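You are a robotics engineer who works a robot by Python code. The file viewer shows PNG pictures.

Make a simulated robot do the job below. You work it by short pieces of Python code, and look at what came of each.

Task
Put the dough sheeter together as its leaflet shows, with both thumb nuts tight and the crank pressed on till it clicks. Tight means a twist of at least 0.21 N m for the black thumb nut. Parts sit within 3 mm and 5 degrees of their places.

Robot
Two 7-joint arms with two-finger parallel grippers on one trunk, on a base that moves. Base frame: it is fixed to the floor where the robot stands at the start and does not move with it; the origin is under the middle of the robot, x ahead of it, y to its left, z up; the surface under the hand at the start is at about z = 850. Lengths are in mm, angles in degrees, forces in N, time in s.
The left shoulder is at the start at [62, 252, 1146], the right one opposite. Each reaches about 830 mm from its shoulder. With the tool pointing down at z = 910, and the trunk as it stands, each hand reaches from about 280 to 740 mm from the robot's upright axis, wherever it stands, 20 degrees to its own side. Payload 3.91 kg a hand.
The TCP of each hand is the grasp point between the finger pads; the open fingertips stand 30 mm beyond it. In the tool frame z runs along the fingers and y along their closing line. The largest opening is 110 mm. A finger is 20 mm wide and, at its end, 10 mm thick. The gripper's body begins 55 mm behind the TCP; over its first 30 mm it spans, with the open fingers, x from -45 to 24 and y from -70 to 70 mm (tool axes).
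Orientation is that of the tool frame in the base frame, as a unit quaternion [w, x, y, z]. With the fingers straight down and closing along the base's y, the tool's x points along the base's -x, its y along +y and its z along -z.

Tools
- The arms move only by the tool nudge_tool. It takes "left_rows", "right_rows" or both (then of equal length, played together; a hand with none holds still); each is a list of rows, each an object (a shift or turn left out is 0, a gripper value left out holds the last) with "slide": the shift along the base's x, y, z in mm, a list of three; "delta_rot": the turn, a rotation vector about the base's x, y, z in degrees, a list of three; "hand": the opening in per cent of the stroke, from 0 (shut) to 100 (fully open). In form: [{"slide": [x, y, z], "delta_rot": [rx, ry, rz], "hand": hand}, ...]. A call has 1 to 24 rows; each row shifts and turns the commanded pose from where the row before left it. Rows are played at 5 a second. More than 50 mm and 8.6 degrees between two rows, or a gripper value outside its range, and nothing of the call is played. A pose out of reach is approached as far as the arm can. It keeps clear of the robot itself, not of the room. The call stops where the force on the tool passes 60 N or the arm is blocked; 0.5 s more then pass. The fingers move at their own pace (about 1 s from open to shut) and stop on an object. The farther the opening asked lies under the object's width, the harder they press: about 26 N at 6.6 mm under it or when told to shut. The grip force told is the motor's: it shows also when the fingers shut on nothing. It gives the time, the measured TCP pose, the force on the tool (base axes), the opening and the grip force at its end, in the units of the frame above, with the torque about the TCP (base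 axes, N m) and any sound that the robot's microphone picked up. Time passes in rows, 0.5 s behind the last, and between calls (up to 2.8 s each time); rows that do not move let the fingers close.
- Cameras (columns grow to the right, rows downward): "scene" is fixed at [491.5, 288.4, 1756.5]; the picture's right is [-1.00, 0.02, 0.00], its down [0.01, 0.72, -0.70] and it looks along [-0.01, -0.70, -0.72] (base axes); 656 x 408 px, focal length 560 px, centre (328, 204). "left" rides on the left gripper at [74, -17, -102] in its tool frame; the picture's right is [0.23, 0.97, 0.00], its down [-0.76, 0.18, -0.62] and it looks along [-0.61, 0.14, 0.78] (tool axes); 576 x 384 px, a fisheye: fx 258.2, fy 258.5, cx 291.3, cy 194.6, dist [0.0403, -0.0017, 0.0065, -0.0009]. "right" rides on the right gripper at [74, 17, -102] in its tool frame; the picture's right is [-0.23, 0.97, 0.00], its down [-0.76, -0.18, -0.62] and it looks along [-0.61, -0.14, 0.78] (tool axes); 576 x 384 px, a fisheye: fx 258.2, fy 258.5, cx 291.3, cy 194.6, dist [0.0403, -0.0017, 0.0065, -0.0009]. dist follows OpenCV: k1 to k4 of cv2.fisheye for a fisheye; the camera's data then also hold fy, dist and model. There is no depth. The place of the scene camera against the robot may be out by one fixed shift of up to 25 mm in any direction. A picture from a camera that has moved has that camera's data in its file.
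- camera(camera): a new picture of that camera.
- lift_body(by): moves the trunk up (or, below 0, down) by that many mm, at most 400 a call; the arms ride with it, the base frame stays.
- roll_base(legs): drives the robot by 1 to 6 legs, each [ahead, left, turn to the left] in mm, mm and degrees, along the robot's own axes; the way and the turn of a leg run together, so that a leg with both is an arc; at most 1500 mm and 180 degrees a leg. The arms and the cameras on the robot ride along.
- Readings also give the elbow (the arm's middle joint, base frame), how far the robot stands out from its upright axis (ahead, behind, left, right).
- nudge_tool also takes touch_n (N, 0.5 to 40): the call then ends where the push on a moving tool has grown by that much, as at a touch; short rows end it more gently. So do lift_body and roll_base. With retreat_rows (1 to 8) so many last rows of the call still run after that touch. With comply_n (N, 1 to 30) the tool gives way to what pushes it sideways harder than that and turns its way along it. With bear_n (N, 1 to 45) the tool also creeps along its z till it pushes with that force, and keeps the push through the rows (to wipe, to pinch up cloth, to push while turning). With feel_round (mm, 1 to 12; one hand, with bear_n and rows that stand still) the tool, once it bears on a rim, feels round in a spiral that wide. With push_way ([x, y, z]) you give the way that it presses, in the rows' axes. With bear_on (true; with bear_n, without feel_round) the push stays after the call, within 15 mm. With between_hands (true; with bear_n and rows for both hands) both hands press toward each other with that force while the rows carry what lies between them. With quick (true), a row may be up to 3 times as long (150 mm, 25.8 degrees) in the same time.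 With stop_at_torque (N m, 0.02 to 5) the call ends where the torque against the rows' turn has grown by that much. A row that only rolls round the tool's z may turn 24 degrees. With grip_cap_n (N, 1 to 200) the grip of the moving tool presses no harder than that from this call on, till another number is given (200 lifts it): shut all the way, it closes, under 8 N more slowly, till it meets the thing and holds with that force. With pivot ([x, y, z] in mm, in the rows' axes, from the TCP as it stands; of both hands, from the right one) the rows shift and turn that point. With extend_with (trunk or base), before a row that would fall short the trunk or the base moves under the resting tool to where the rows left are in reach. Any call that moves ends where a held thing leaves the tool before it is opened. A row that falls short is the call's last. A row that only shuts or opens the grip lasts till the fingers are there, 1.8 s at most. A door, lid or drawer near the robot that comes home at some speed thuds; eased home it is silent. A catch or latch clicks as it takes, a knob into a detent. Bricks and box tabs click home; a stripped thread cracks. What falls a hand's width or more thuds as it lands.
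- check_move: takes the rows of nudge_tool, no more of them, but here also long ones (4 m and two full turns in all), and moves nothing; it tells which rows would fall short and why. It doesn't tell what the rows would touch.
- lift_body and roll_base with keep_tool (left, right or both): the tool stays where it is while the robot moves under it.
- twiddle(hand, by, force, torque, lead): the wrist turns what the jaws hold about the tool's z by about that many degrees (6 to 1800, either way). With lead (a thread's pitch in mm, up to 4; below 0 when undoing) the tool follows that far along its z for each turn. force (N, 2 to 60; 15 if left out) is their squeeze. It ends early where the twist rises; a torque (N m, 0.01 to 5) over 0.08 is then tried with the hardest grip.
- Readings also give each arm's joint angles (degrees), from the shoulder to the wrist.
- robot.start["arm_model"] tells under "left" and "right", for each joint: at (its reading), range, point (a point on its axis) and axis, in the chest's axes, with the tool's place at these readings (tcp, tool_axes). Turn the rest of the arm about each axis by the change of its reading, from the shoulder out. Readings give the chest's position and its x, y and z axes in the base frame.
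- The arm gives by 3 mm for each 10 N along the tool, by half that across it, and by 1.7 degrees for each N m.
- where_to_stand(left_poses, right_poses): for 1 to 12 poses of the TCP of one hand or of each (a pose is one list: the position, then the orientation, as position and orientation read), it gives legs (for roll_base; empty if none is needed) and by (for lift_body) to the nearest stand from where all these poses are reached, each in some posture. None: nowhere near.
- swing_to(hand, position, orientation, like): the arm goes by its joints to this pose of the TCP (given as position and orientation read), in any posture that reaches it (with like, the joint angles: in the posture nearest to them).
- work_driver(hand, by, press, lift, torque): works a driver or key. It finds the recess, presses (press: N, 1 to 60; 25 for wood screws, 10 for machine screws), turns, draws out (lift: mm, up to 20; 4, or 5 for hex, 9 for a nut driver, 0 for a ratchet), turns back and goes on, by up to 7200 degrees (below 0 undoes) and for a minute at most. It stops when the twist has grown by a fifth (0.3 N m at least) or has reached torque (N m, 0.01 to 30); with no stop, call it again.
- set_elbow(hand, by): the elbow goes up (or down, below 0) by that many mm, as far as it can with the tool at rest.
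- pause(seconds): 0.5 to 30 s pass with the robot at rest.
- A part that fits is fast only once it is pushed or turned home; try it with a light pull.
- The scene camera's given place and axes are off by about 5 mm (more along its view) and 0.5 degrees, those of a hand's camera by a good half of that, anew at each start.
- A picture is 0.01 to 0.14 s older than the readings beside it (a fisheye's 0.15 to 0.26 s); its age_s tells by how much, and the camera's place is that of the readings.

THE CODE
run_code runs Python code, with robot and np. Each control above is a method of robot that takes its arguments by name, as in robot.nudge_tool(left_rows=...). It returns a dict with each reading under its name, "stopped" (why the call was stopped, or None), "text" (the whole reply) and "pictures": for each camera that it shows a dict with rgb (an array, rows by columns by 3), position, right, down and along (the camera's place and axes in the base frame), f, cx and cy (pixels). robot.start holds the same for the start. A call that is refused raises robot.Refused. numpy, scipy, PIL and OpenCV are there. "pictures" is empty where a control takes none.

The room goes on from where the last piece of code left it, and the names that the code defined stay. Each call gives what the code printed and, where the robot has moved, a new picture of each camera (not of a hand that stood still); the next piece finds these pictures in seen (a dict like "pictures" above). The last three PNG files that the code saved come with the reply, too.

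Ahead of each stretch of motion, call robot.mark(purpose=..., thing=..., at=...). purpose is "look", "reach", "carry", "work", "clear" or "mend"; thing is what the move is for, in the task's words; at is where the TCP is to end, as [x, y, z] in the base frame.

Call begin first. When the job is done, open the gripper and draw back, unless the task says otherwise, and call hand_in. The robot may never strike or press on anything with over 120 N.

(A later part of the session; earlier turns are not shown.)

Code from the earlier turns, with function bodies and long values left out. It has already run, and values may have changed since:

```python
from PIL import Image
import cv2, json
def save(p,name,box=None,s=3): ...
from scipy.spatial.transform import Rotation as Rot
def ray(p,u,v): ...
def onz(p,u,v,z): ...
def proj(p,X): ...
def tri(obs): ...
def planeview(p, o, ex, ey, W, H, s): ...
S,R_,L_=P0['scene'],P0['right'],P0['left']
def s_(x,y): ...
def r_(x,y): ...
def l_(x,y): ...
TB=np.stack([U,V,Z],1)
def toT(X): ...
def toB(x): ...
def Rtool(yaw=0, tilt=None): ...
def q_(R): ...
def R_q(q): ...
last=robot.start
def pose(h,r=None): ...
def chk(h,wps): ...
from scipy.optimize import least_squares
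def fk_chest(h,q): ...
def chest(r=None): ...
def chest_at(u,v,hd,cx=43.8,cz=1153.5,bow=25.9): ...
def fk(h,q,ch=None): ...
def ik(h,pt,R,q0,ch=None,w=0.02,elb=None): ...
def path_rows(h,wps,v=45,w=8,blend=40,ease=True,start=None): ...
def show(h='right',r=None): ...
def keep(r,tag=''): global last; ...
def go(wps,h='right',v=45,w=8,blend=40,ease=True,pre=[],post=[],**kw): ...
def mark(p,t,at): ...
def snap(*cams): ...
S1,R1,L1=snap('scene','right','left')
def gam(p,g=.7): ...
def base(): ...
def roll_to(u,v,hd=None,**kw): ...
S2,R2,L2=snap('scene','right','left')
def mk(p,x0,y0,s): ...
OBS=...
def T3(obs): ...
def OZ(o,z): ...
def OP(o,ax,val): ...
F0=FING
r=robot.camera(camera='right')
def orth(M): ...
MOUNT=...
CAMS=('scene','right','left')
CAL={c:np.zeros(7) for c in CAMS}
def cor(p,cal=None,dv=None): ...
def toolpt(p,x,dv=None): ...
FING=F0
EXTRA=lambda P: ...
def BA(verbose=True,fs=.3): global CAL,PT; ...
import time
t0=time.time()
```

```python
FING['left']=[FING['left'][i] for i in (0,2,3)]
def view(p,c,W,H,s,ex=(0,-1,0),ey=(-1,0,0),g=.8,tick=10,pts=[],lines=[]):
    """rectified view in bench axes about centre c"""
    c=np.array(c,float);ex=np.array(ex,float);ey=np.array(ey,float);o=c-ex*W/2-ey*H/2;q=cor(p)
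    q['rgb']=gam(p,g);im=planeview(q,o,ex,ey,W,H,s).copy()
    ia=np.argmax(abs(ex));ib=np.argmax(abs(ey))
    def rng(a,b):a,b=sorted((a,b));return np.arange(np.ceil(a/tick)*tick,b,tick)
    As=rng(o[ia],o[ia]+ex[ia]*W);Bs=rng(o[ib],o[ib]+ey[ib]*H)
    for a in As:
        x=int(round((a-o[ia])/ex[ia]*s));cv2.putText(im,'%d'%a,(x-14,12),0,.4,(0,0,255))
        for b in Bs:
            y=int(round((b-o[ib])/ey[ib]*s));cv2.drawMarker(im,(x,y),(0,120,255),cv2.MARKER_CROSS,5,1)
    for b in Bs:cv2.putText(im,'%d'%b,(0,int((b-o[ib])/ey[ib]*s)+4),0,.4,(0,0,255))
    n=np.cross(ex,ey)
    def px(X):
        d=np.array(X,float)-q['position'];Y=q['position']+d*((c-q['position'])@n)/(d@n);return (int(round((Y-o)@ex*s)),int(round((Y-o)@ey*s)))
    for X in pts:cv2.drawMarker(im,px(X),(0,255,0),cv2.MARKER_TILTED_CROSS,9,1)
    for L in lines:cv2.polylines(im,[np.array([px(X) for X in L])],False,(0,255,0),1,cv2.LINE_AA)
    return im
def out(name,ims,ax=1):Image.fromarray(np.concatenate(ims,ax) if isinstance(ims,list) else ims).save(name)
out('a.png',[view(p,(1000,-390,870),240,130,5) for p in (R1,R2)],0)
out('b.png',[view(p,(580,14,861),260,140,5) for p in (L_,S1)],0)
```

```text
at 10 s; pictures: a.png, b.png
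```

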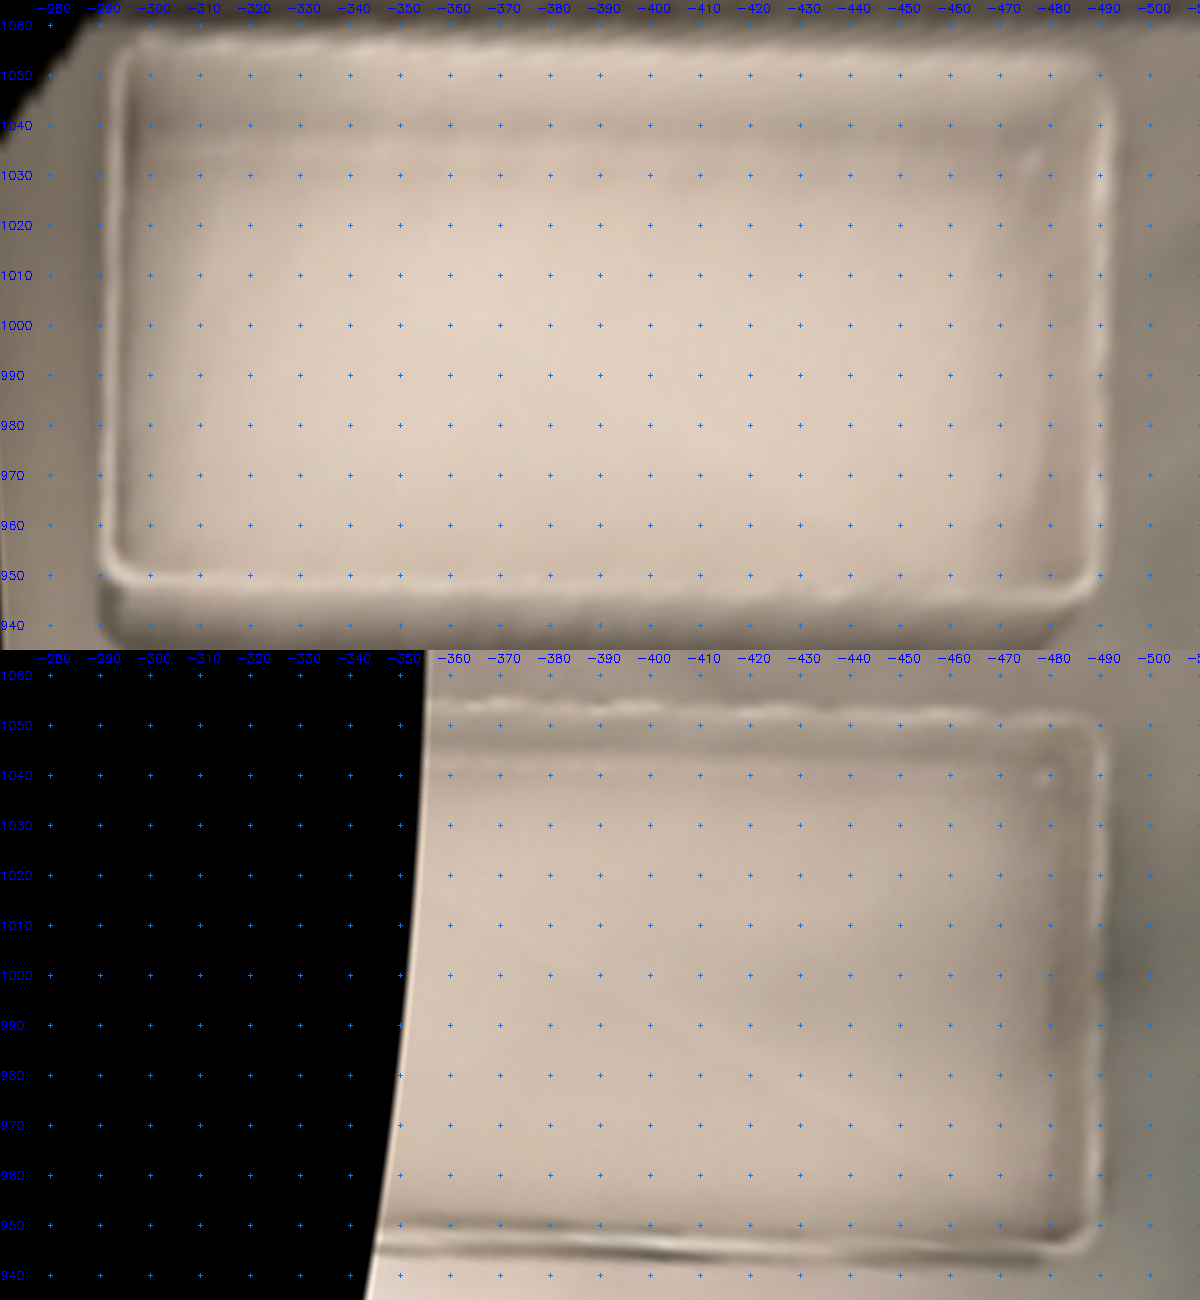

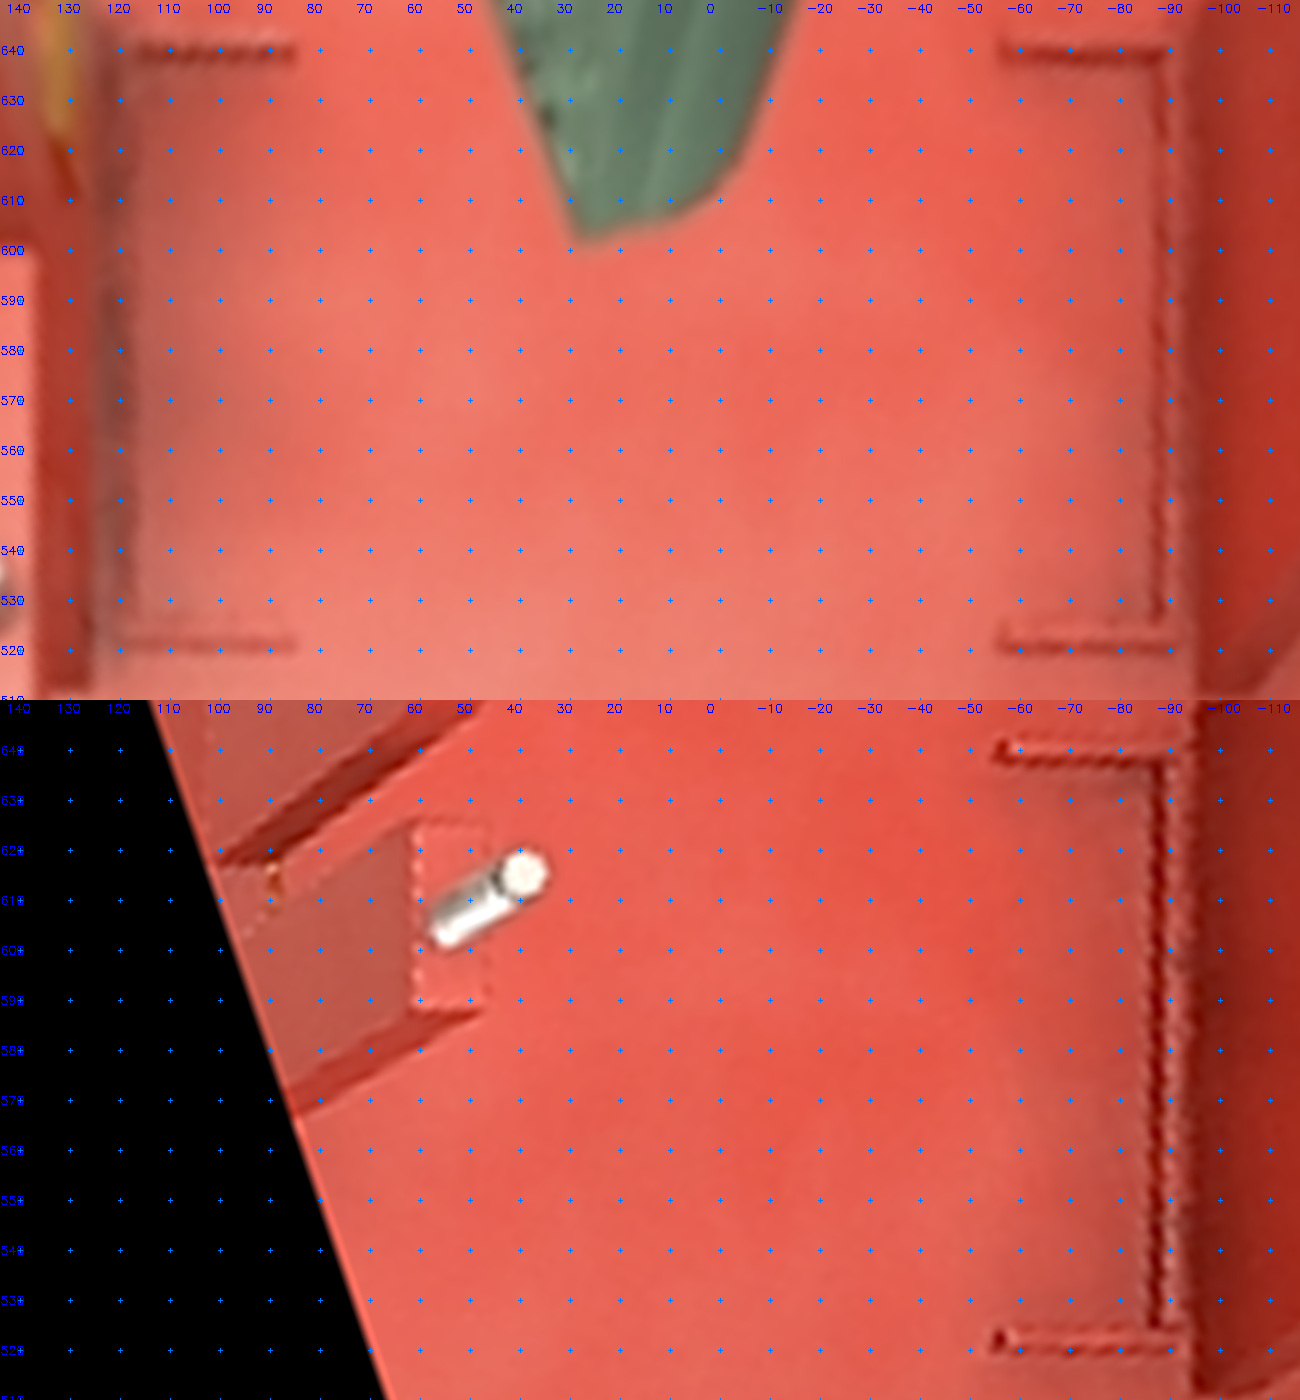

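```python
Rg=Rtool(-91.25);g=np.array([946.5,-401,886.5])
mark('reach','tray',g)
go([(g+[0,0,70],Rg,24),(g,Rg)],v=35,blend=45)
R3=snap('right')
out('a.png',view(R3,(985,-420,870),180,160,7))
```

```text
[right] t=12.1 tcp [ 945.8 -400.2  886.3] yaw -90.9 z [0.003, 0.0, -1.0] F [-0.3  0.6  0. ] T [-0.    0.01 -0.01] w 26.3 g 0.1 
   elbow [ 649. -458. 1149.] q [119.5, 52.4, -114.3, 50.6, -74.3, 74.9, -73.5] base [205.8 -83.1] 20.3 stopped: None
    ["right joints allow a turn about the tool's z of: [250.0, -100.0]"]
at 12 s; pictures: scene, right, a.png
```

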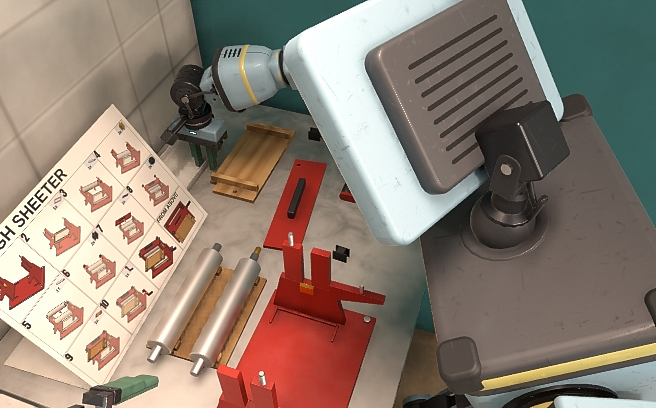

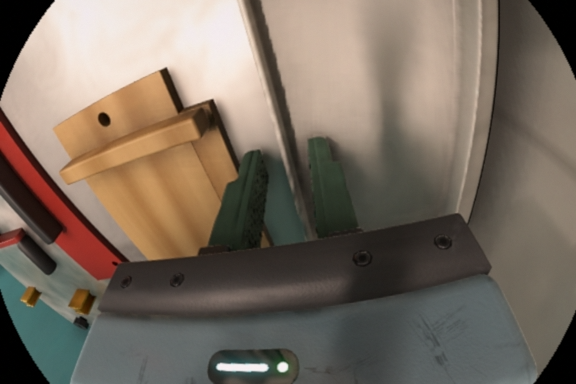

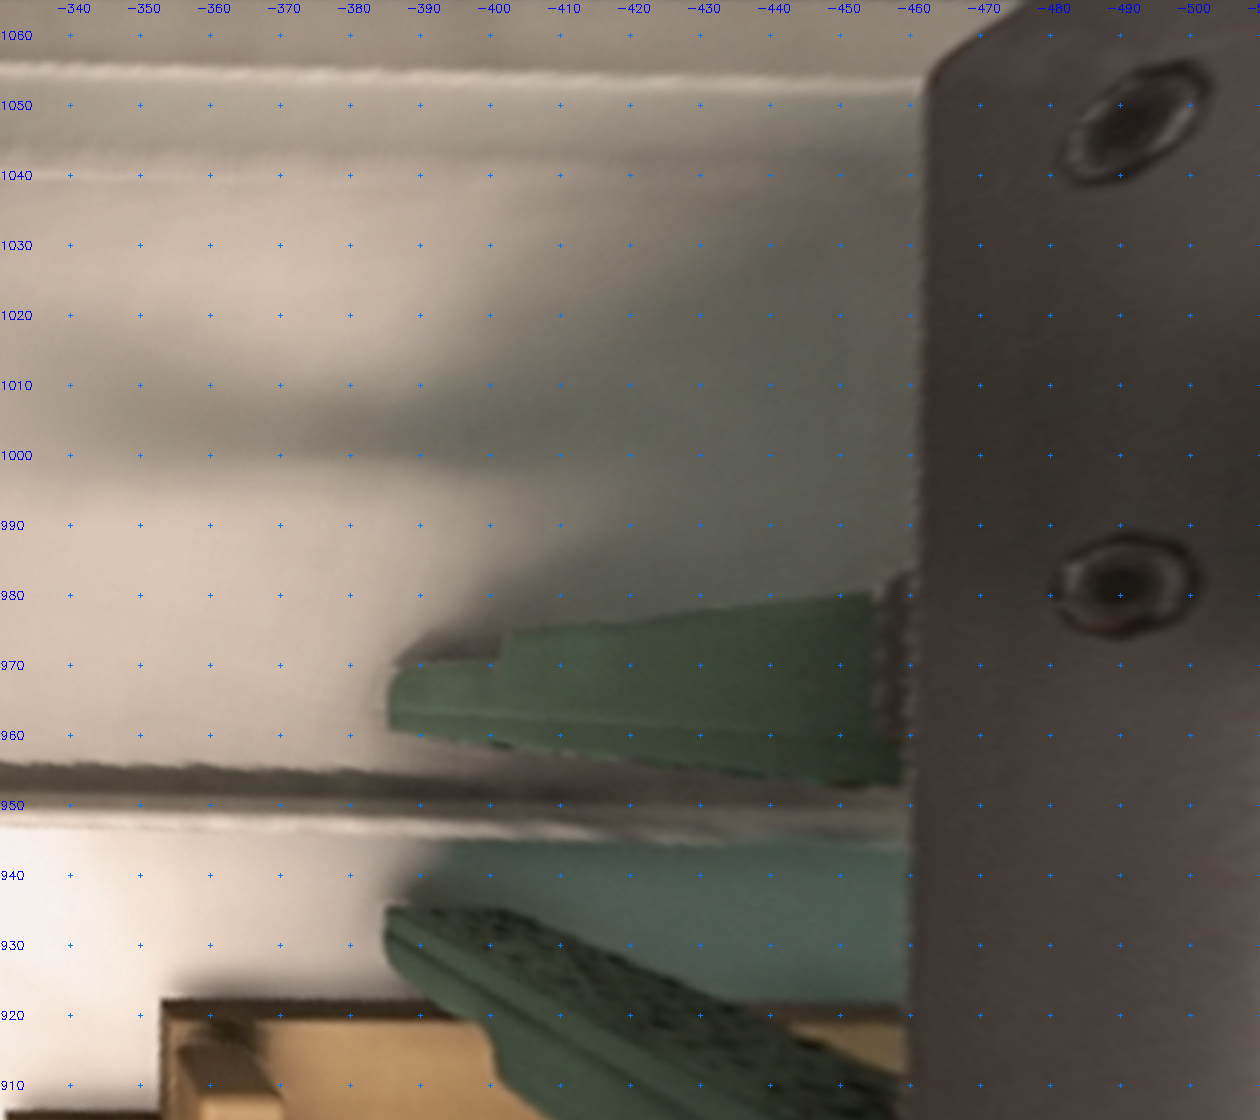

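```python
def grip(val,h='right',**kw):
    keep(robot.nudge_tool(**{h+'_rows':[{'hand':val}]},**kw));show(h)
grip(0)
Rg3=snap('right')
assert last['right_gripper_width']<8
mark('carry','tray',(527,4,1125))
go([((940,-403,960),None),((830,-370,1090),None),((640,-150,1135),Rtool(-90)),((527,4,1125),Rtool(-89.7))],v=45,blend=90)
S4,R4,L4=snap('scene','right','left')
out('a.png',view(Rg3,(985,-420,870),180,160,7))
save(gam(L4,.9),'b.png',(100,0,400,200),5)
save(gam(S4,.9),'c.png',(160,150,400,408),5)
```

```text
[right] t=12.9 tcp [ 945.9 -400.1  886.4] yaw -91.2 z [0.001, 0.002, -1.0] F [ 0.8 -0.   0.4] T [0.01 0.01 0.03] w 2.6 g 26.1 
   elbow [ 653. -453. 1151.] q [119.6, 52.4, -114.3, 50.6, -74.3, 74.9, -73.0] base [205.8 -83.1] 20.3 stopped: None
    ['left_mean force: [-0.17, -0.34, -0.1]', 'right_mean force: [0.21, -0.14, 0.11]', "right joints allow a turn about the tool's z of: [250.0, -100.0]"]
[right] t=14.5 tcp [ 896.1 -389.3 1010. ] yaw -91.3 z [0.003, 0.0, -1.0] F [-0.5 -0.2  0.2] T [ 0.   -0.03  0.  ] w 0.0 g 18.3 
   elbow [ 610. -505. 1202.] q [139.4, 62.2, -116.2, 72.3, -78.3, 88.1, -61.2] base [206.  -83.2] 20.3 stopped: stopped in row 4 (right hand): the held thing left the tool; the commanded pose is now the measured one
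    ["right joints allow a turn about the tool's z of: [230.0, -110.0]", 'stopped in row 4 (right hand): the held thing left the tool; the commanded pose is now the measured one']
at 14 s; pictures: scene, right, a.png, b.png, c.png
```

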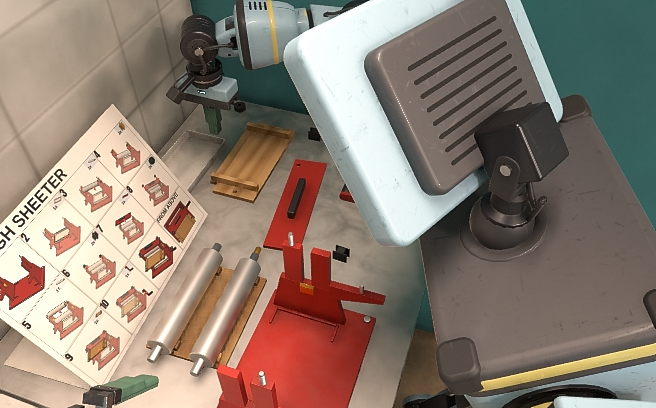

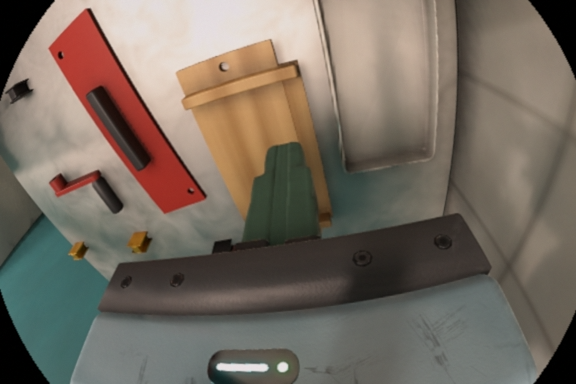

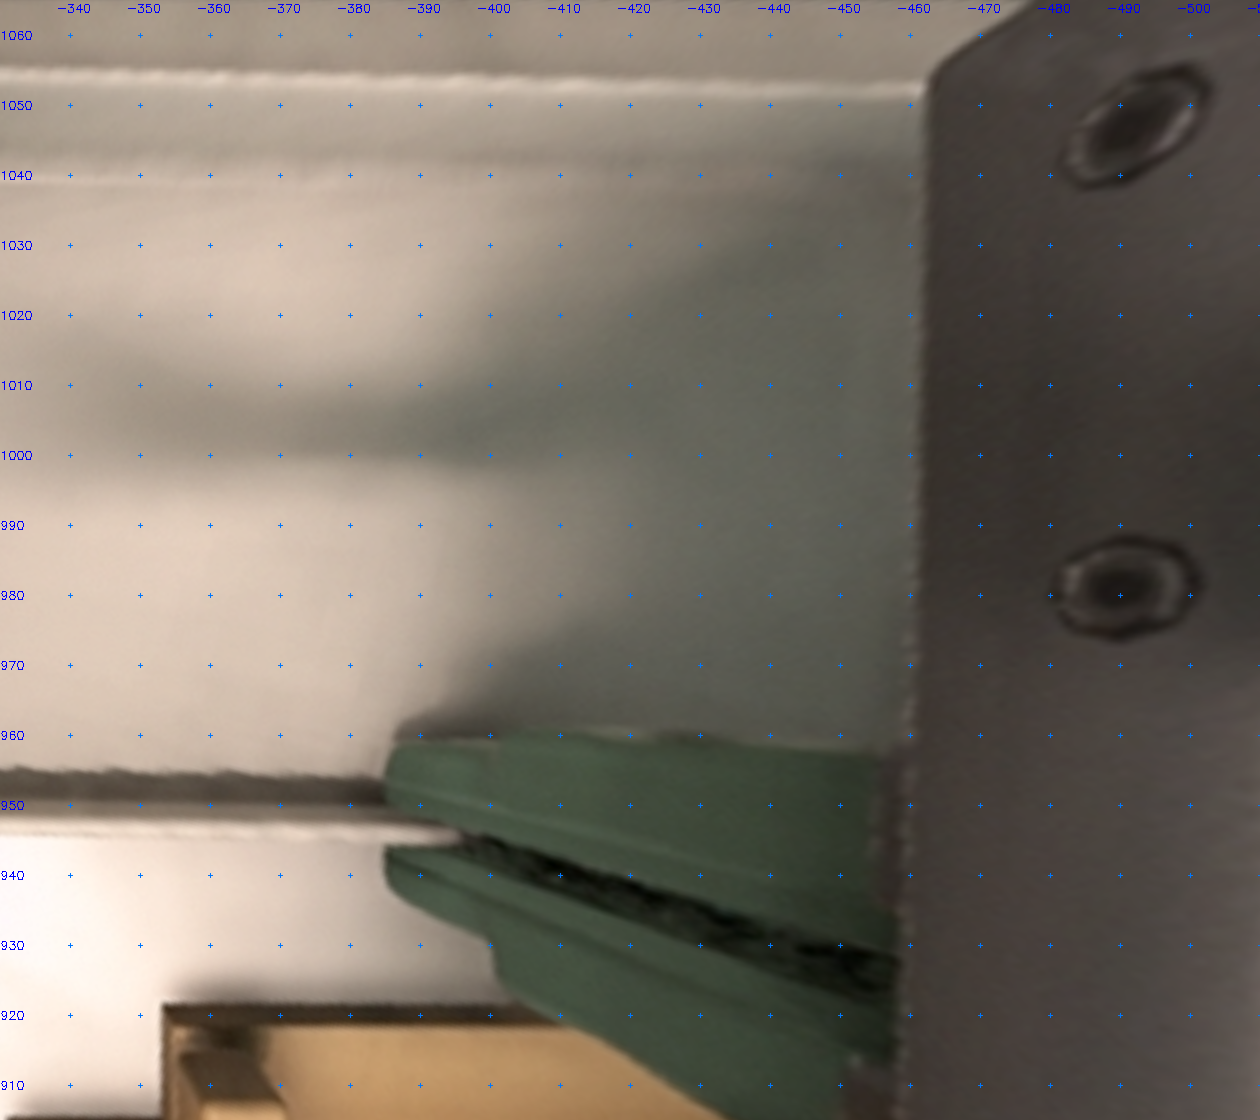

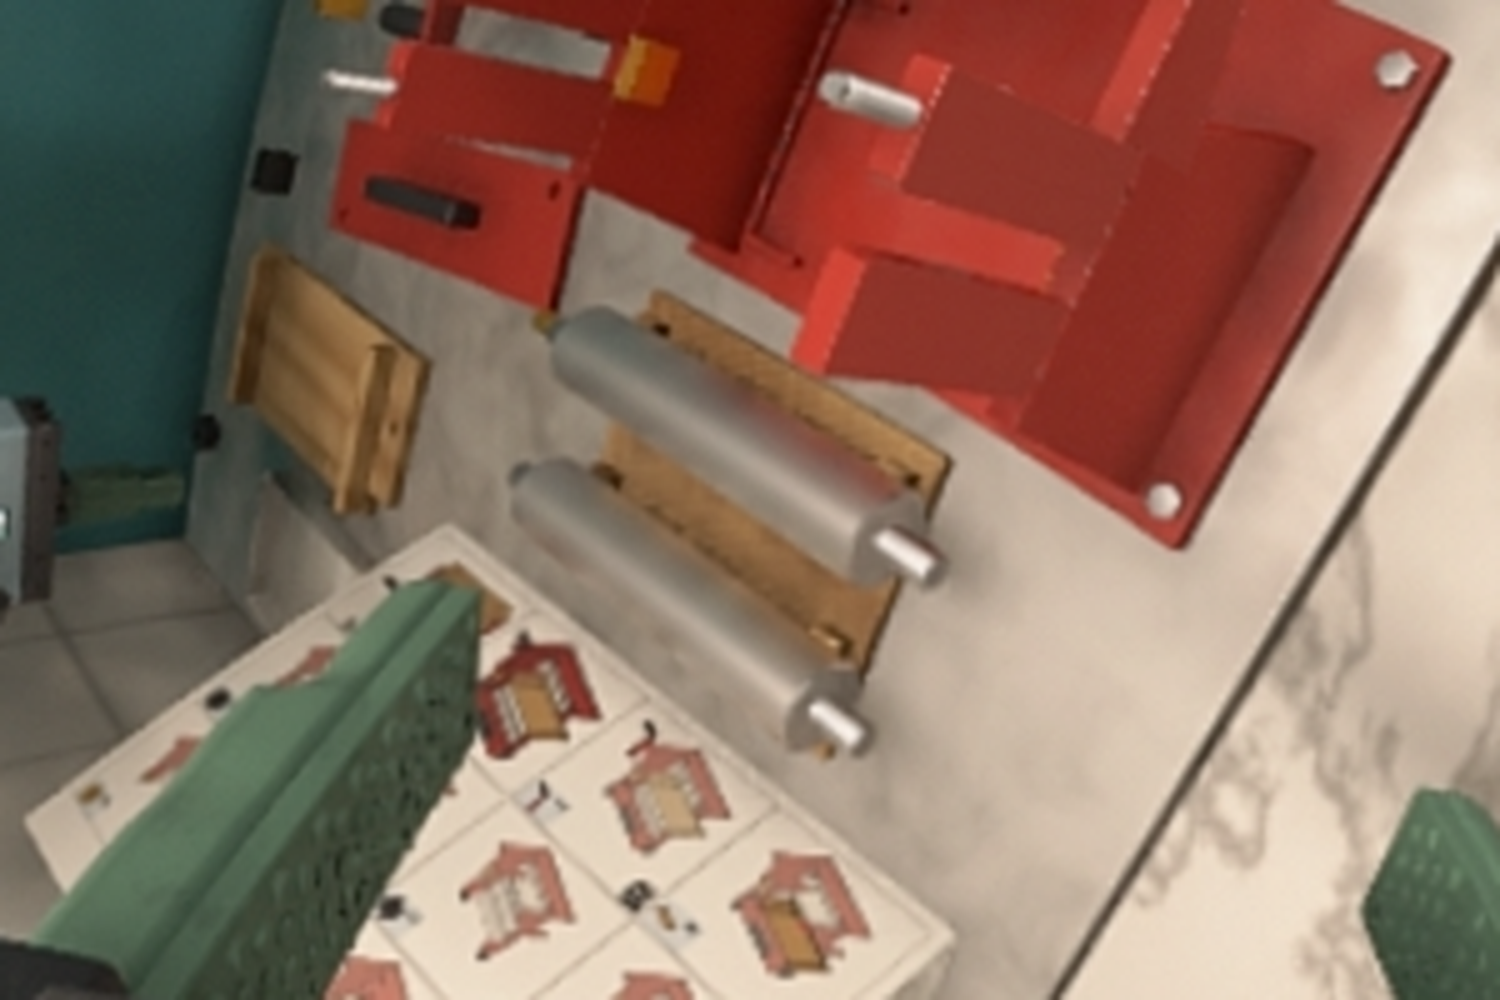

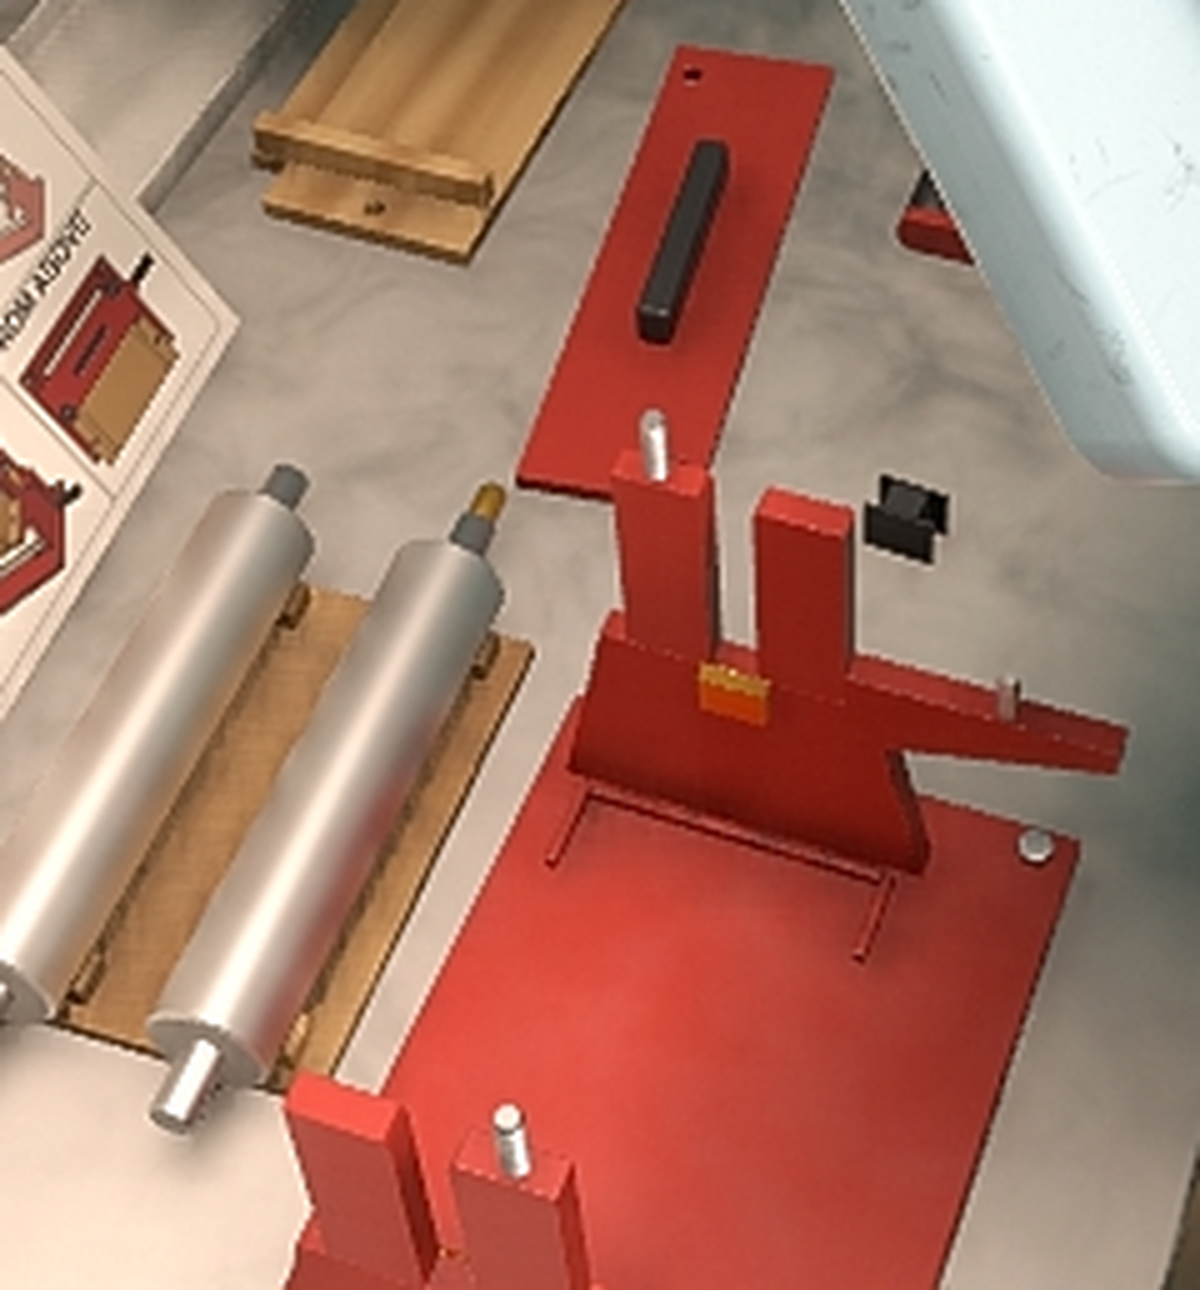

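```python
print(last['text'])
out('a.png',[view(p,(1000,-400,870),240,140,5) for p in (R4,S4)],0)
save(gam(Rg3,.6),'b.png',(200,60,400,260),6)
save(gam(R4,.6),'c.png',(230,60,470,260),6)
```

```text
t: 14.5
left_position: [675.7, 72.3, 1190.1]
left_orientation: [-0.089, 0.081, 0.936, -0.331]
left_wrist_force: [-0.5, 0.4, 0.3]
left_ft_torque: [0.04, -0.03, -0.02]
left_gripper_width: 110.1
left_gripper_force: 0.1
left_joint angles: [125.4, 45.9, -70.5, 80.0, -48.7, 101.0, -140.9]
left_elbow: [477.8, 322.3, 1196.9]
right_position: [708.9, -672.3, 1010.0]
right_orientation: [0.001, 0.826, 0.564, 0.001]
right_wrist_force: [-0.5, 0.0, 0.2]
right_ft_torque: [-0.01, -0.03, 0.0]
right_gripper_width: 0.0
right_gripper_force: 18.3
right_joint angles: [139.4, 62.2, -116.2, 72.3, -78.3, 88.1, -61.2]
right_elbow: [400.9, -682.8, 1202.5]
right joints allow a turn about the tool's z of: [230.0, -110.0]
trunk travel left (down, up): [-407.0, 107.0]
robot x, y, heading: [165.1, -148.6, 0.3]
stands out: [607.0, 288.0, 546.0, 604.0]
chest position: [212.3, -148.7, 1153.2]
chest axes: [[0.8984, -0.0001, -0.4391], [0.0001, 1.0, -0.0001], [0.4391, 0.0, 0.8984]]
stopped in row 4 (right hand): the held thing left the tool; the commanded pose is now the measured one
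at 14 s; pictures: a.png, b.png, c.png
```

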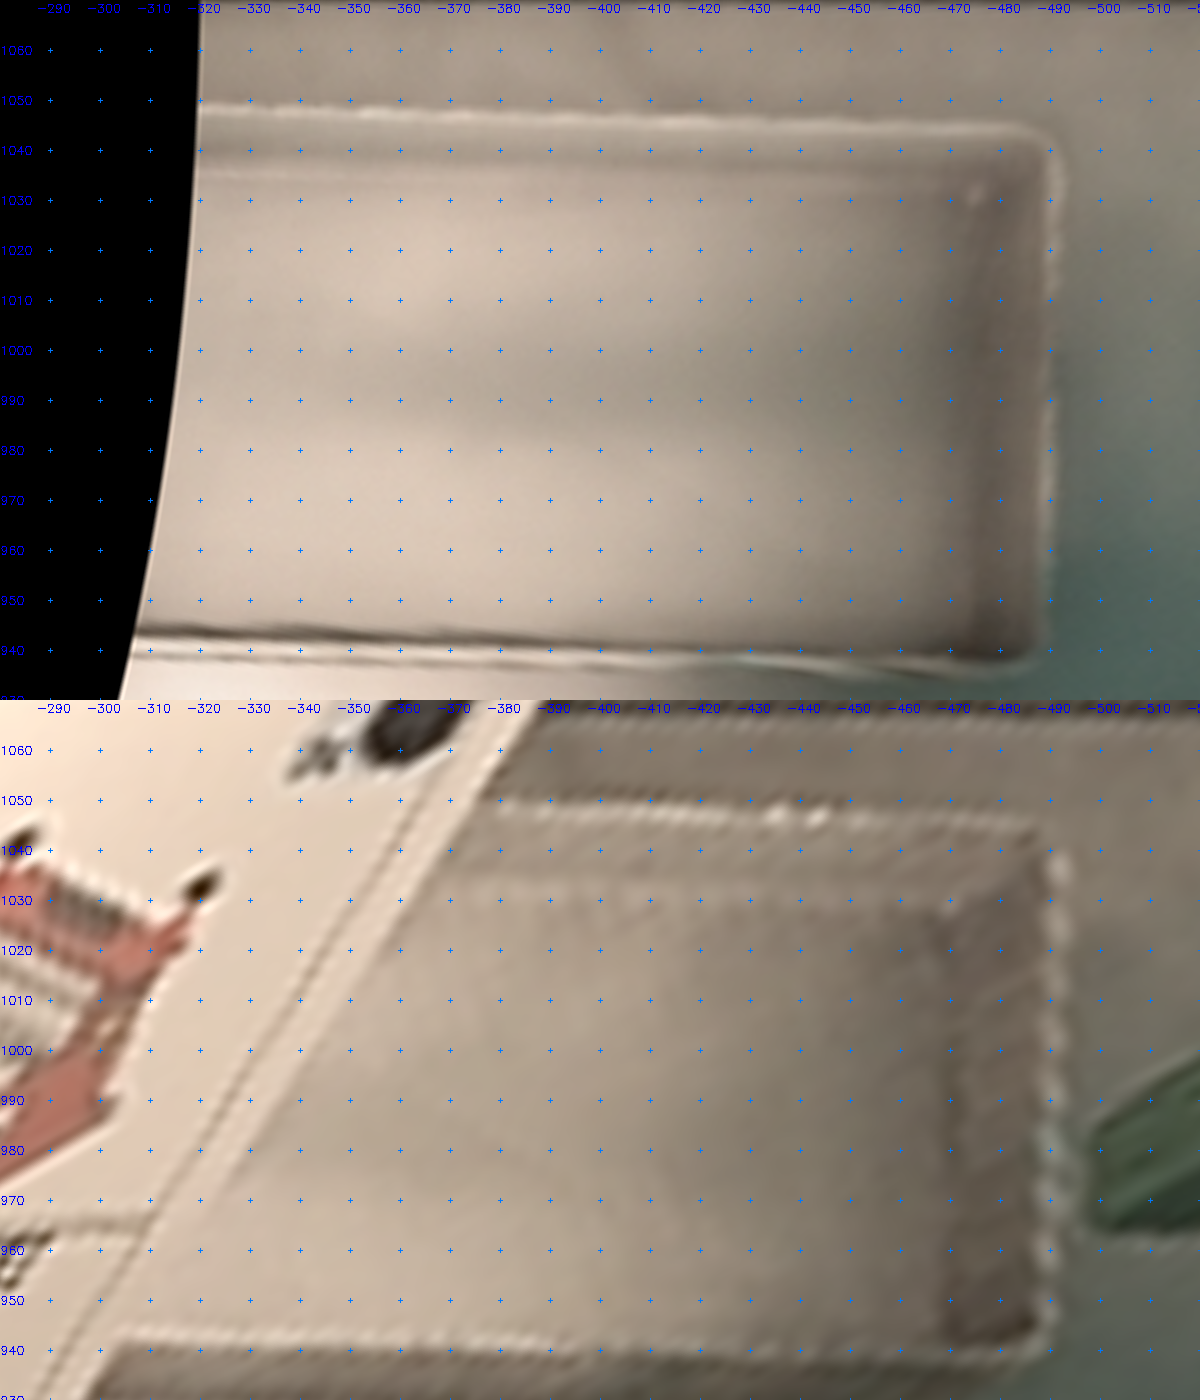

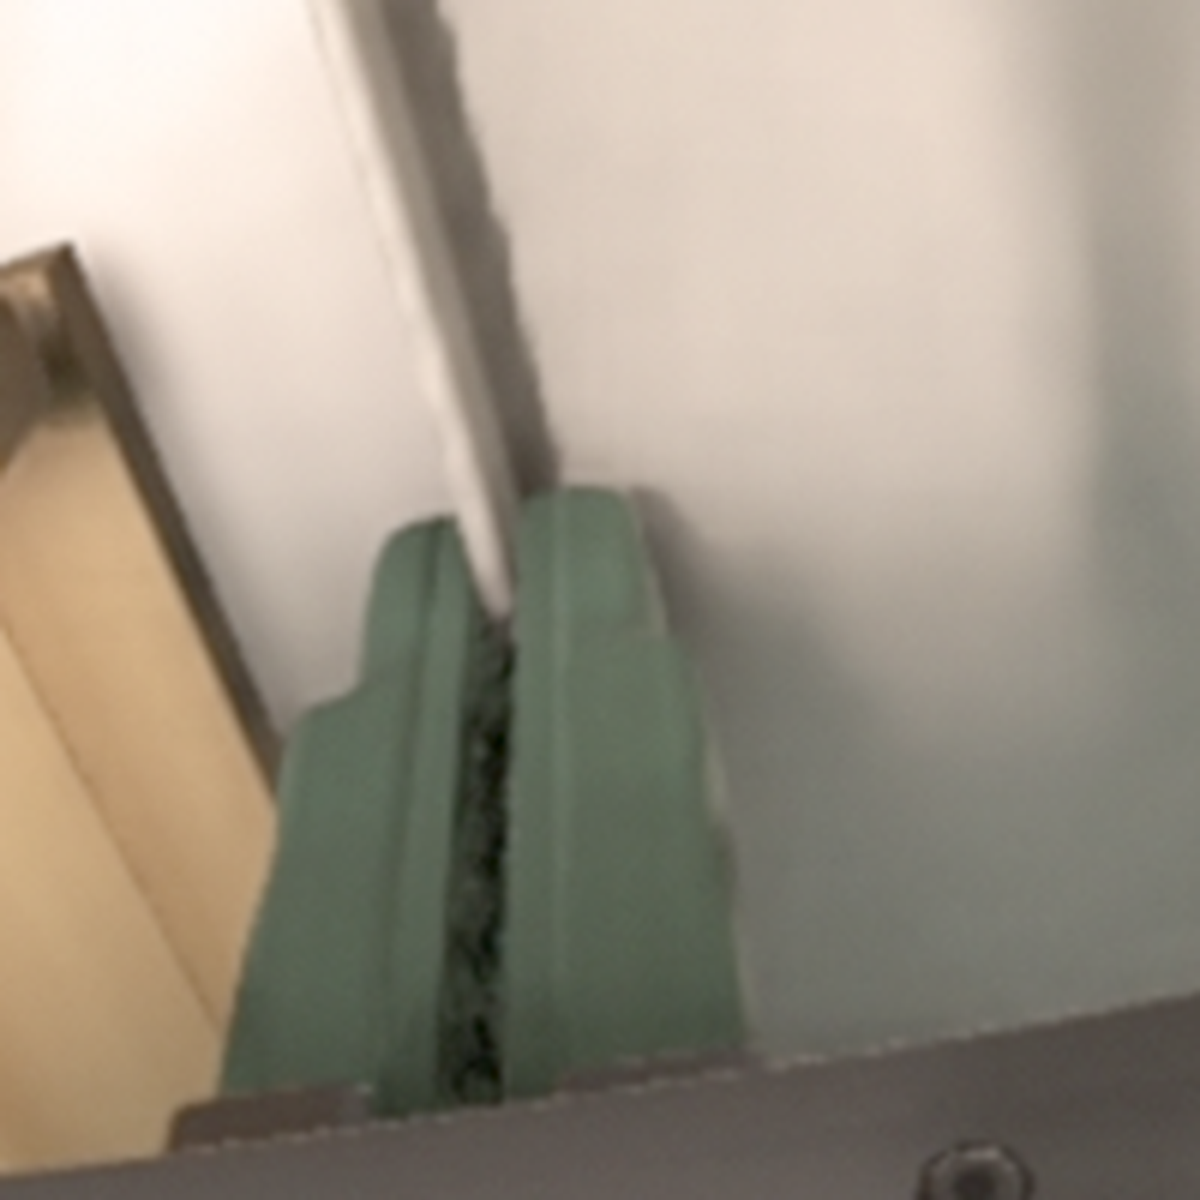

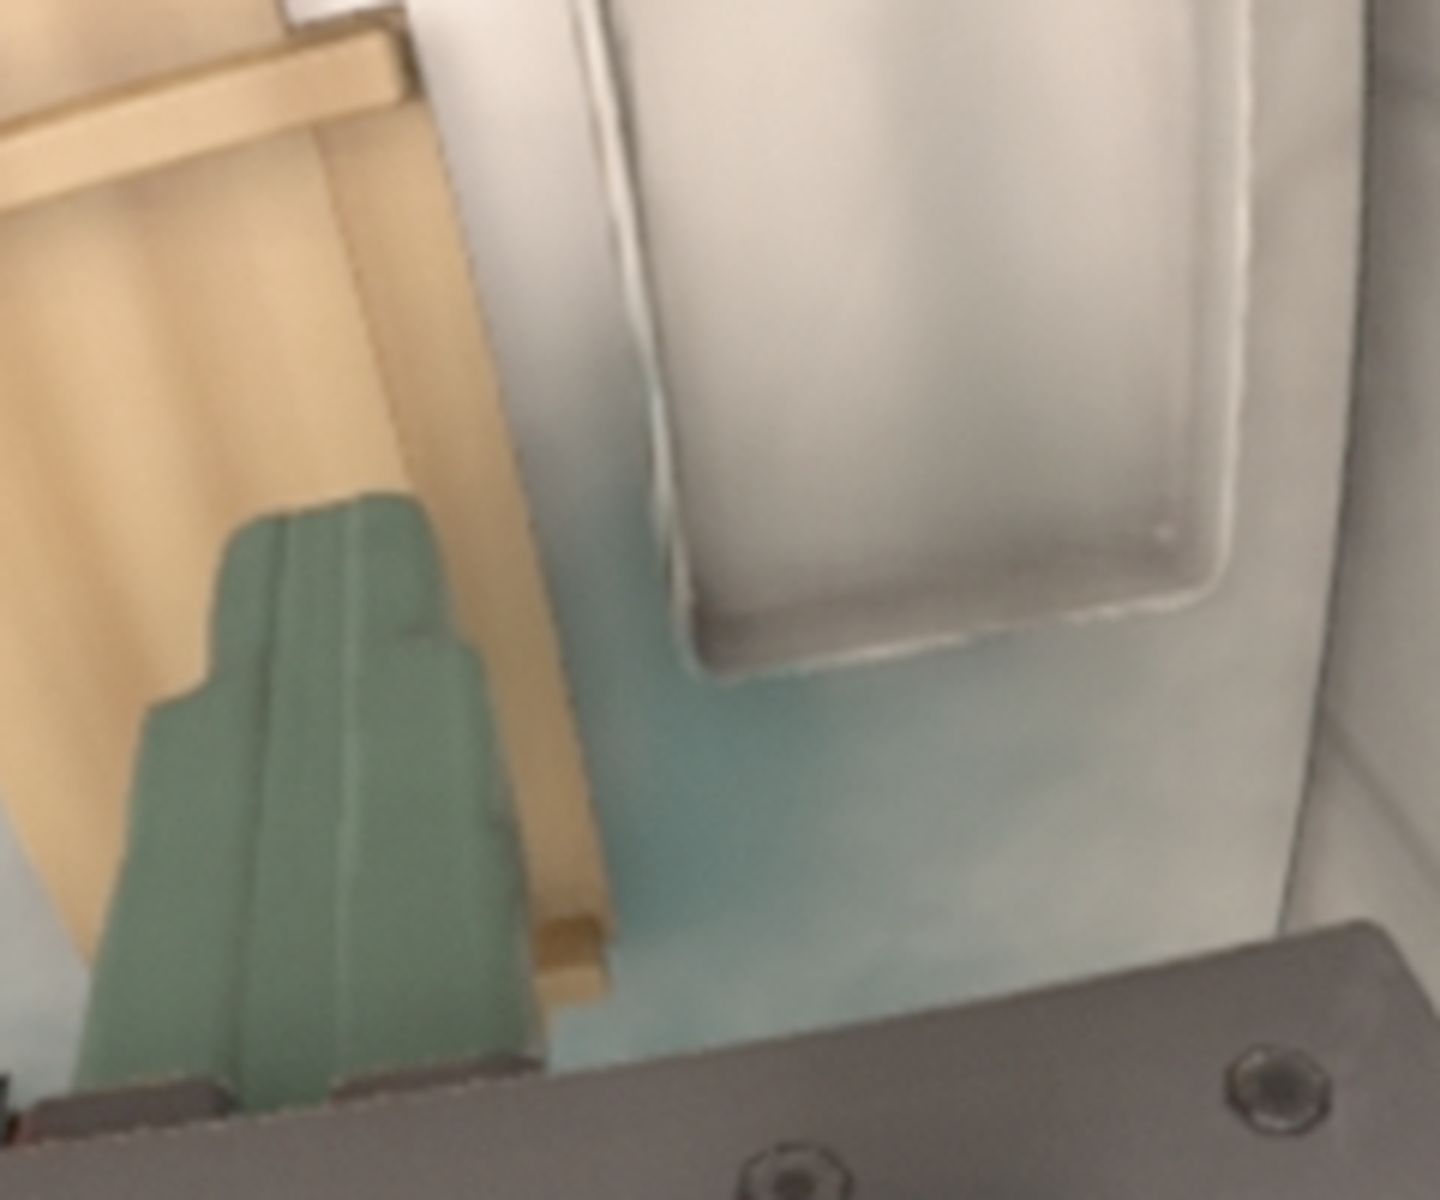

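```python
Rg=Rot.from_euler('z',-1.6,degrees=True)*Rtool(-90,[5,0,0]);g=np.array([993.2,-392.5,886])
mark('mend','tray',g)
roll_to(243,-83)
go([(g+[0,0,65],Rg,62),(g,Rg)],v=25,blend=40)
R5=snap('right')
out('a.png',view(R5,(993,-410,870),180,140,7))
```

```text
[right] t=15.9 tcp [ 932.4 -388.2 1011.4] yaw -91.4 z [0.003, 0.0, -1.0] F [0.1 0.4 0.4] T [-0.02 -0.05 -0.01] w 0.0 g 19.0 
   elbow [ 650. -503. 1203.] q [139.4, 62.2, -116.2, 72.2, -78.2, 88.2, -61.2] base [247.  -83.1] 20.0 stopped: None
[right] t=17.9 tcp [ 995.2 -394.8  885.7] yaw -91.4 z [0.006, 0.087, -0.996] F [-0.4 -0.3  0.4] T [0.03 0.   0.02] w 68.6 g 0.0 
   elbow [ 693. -441. 1139.] q [117.1, 50.2, -111.3, 43.5, -69.3, 75.3, -78.5] base [247.3 -83.2] 20.0 stopped: None
    ["right joints allow a turn about the tool's z of: [250.0, -90.0]"]
at 18 s; pictures: scene, right, left, a.png
```

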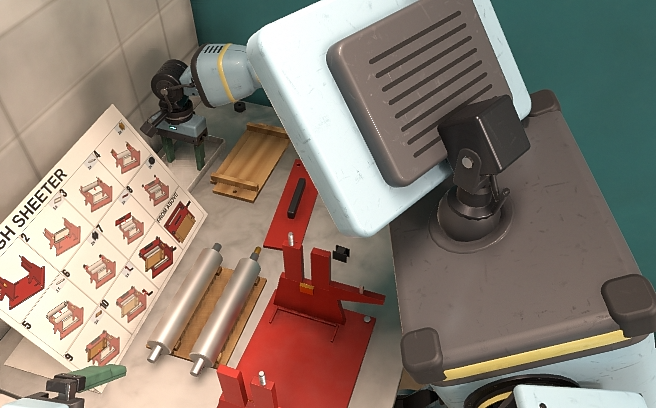

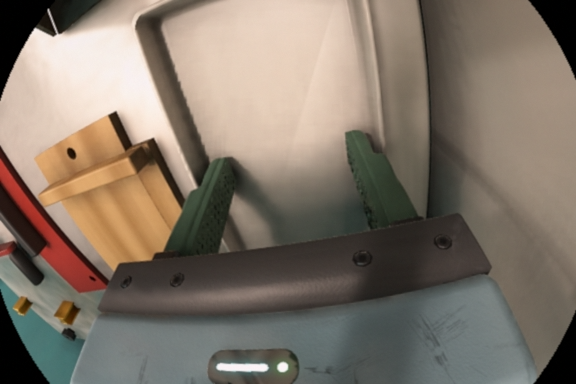

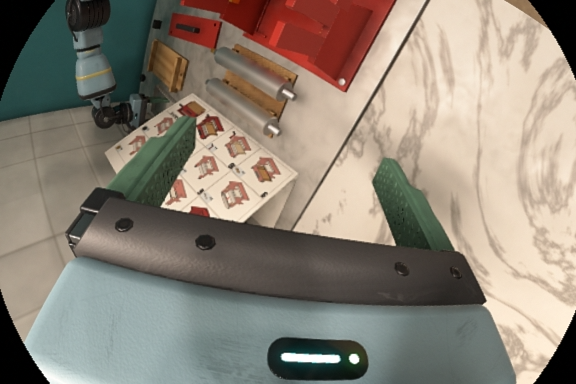

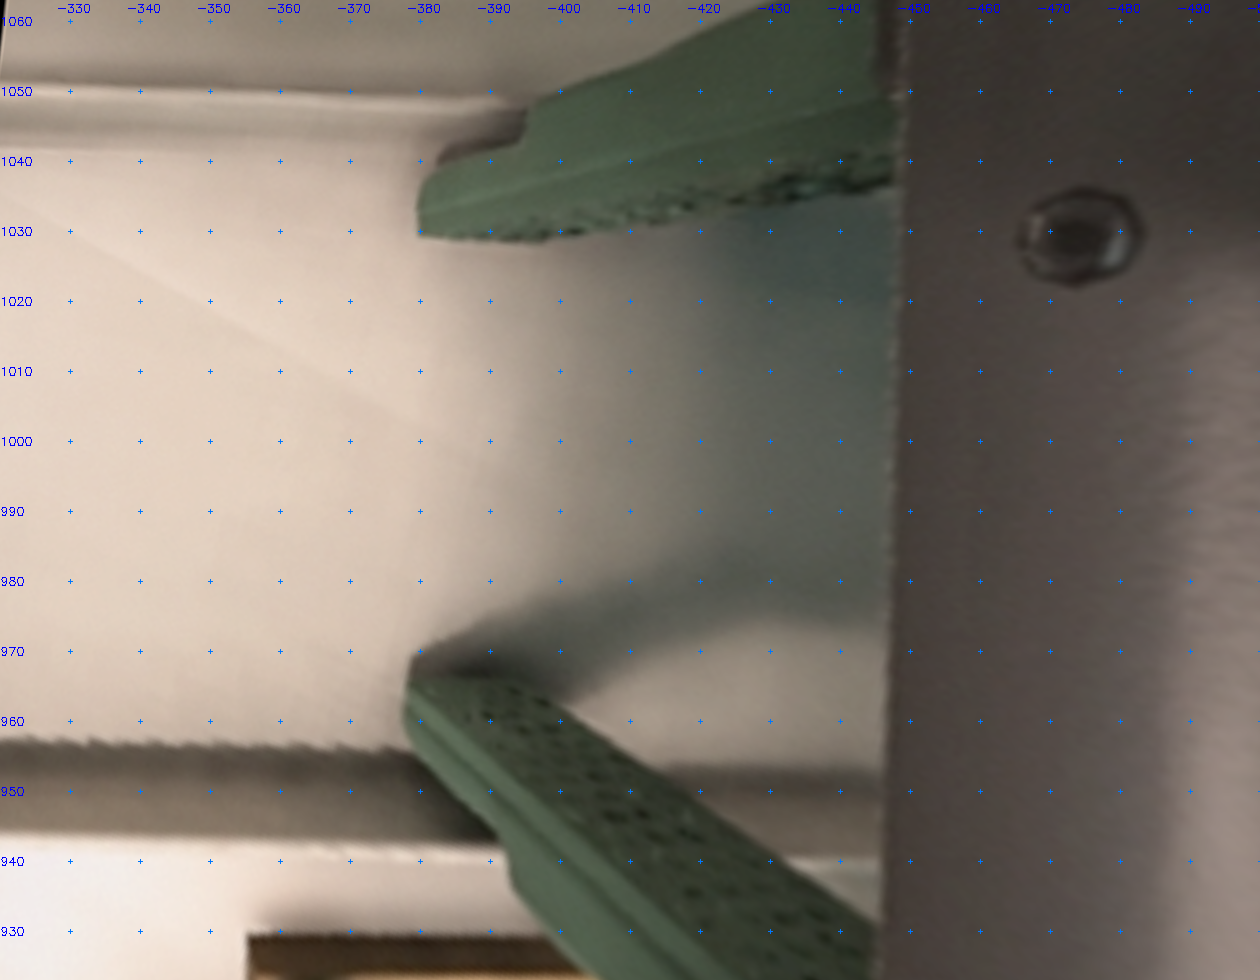

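```python
grip(88)
R5b=snap('right')
if last['right_gripper_width']<92:
    mark('carry','tray',toT(last['right_position'])+[0,0,15])
    go([(toT(last['right_position'])+[0,0,15],None)],v=8,post=[{},{},{}])
R6=snap('right')
save(gam(R5b),'a.png',None,2);save(gam(R6),'b.png',None,2)
```

```text
[right] t=23.1 tcp [ 995.3 -394.8  885.8] yaw -91.4 z [0.006, 0.087, -0.996] F [ 0.3 -0.8  0.1] T [0.   0.02 0.04] w 86.3 g 0.0 
   elbow [ 693. -441. 1139.] q [117.1, 50.2, -111.3, 43.4, -69.3, 75.4, -78.5] base [247.3 -83.2] 20.0 stopped: None
    ['left_mean force: [0.05, -0.09, -0.01]', 'right_mean force: [0.33, -0.55, 0.32]', "right joints allow a turn about the tool's z of: [250.0, -90.0]"]
[right] t=25.6 tcp [ 994.2 -393.7  899.7] yaw -91.4 z [0.006, 0.087, -0.996] F [-0.3 -1.  -2.5] T [-0.03  0.02  0.02] w 86.3 g 0.0 
   elbow [ 692. -443. 1146.] q [118.9, 50.9, -111.2, 44.7, -70.0, 76.8, -77.8] base [247.3 -83.2] 20.0 stopped: None
    ['left_mean force: [0.08, 0.17, 0.13]', 'right_mean force: [-0.07, -0.26, -1.65]', "right joints allow a turn about the tool's z of: [250.0, -90.0]"]
at 26 s; pictures: scene, right, a.png, b.png
```

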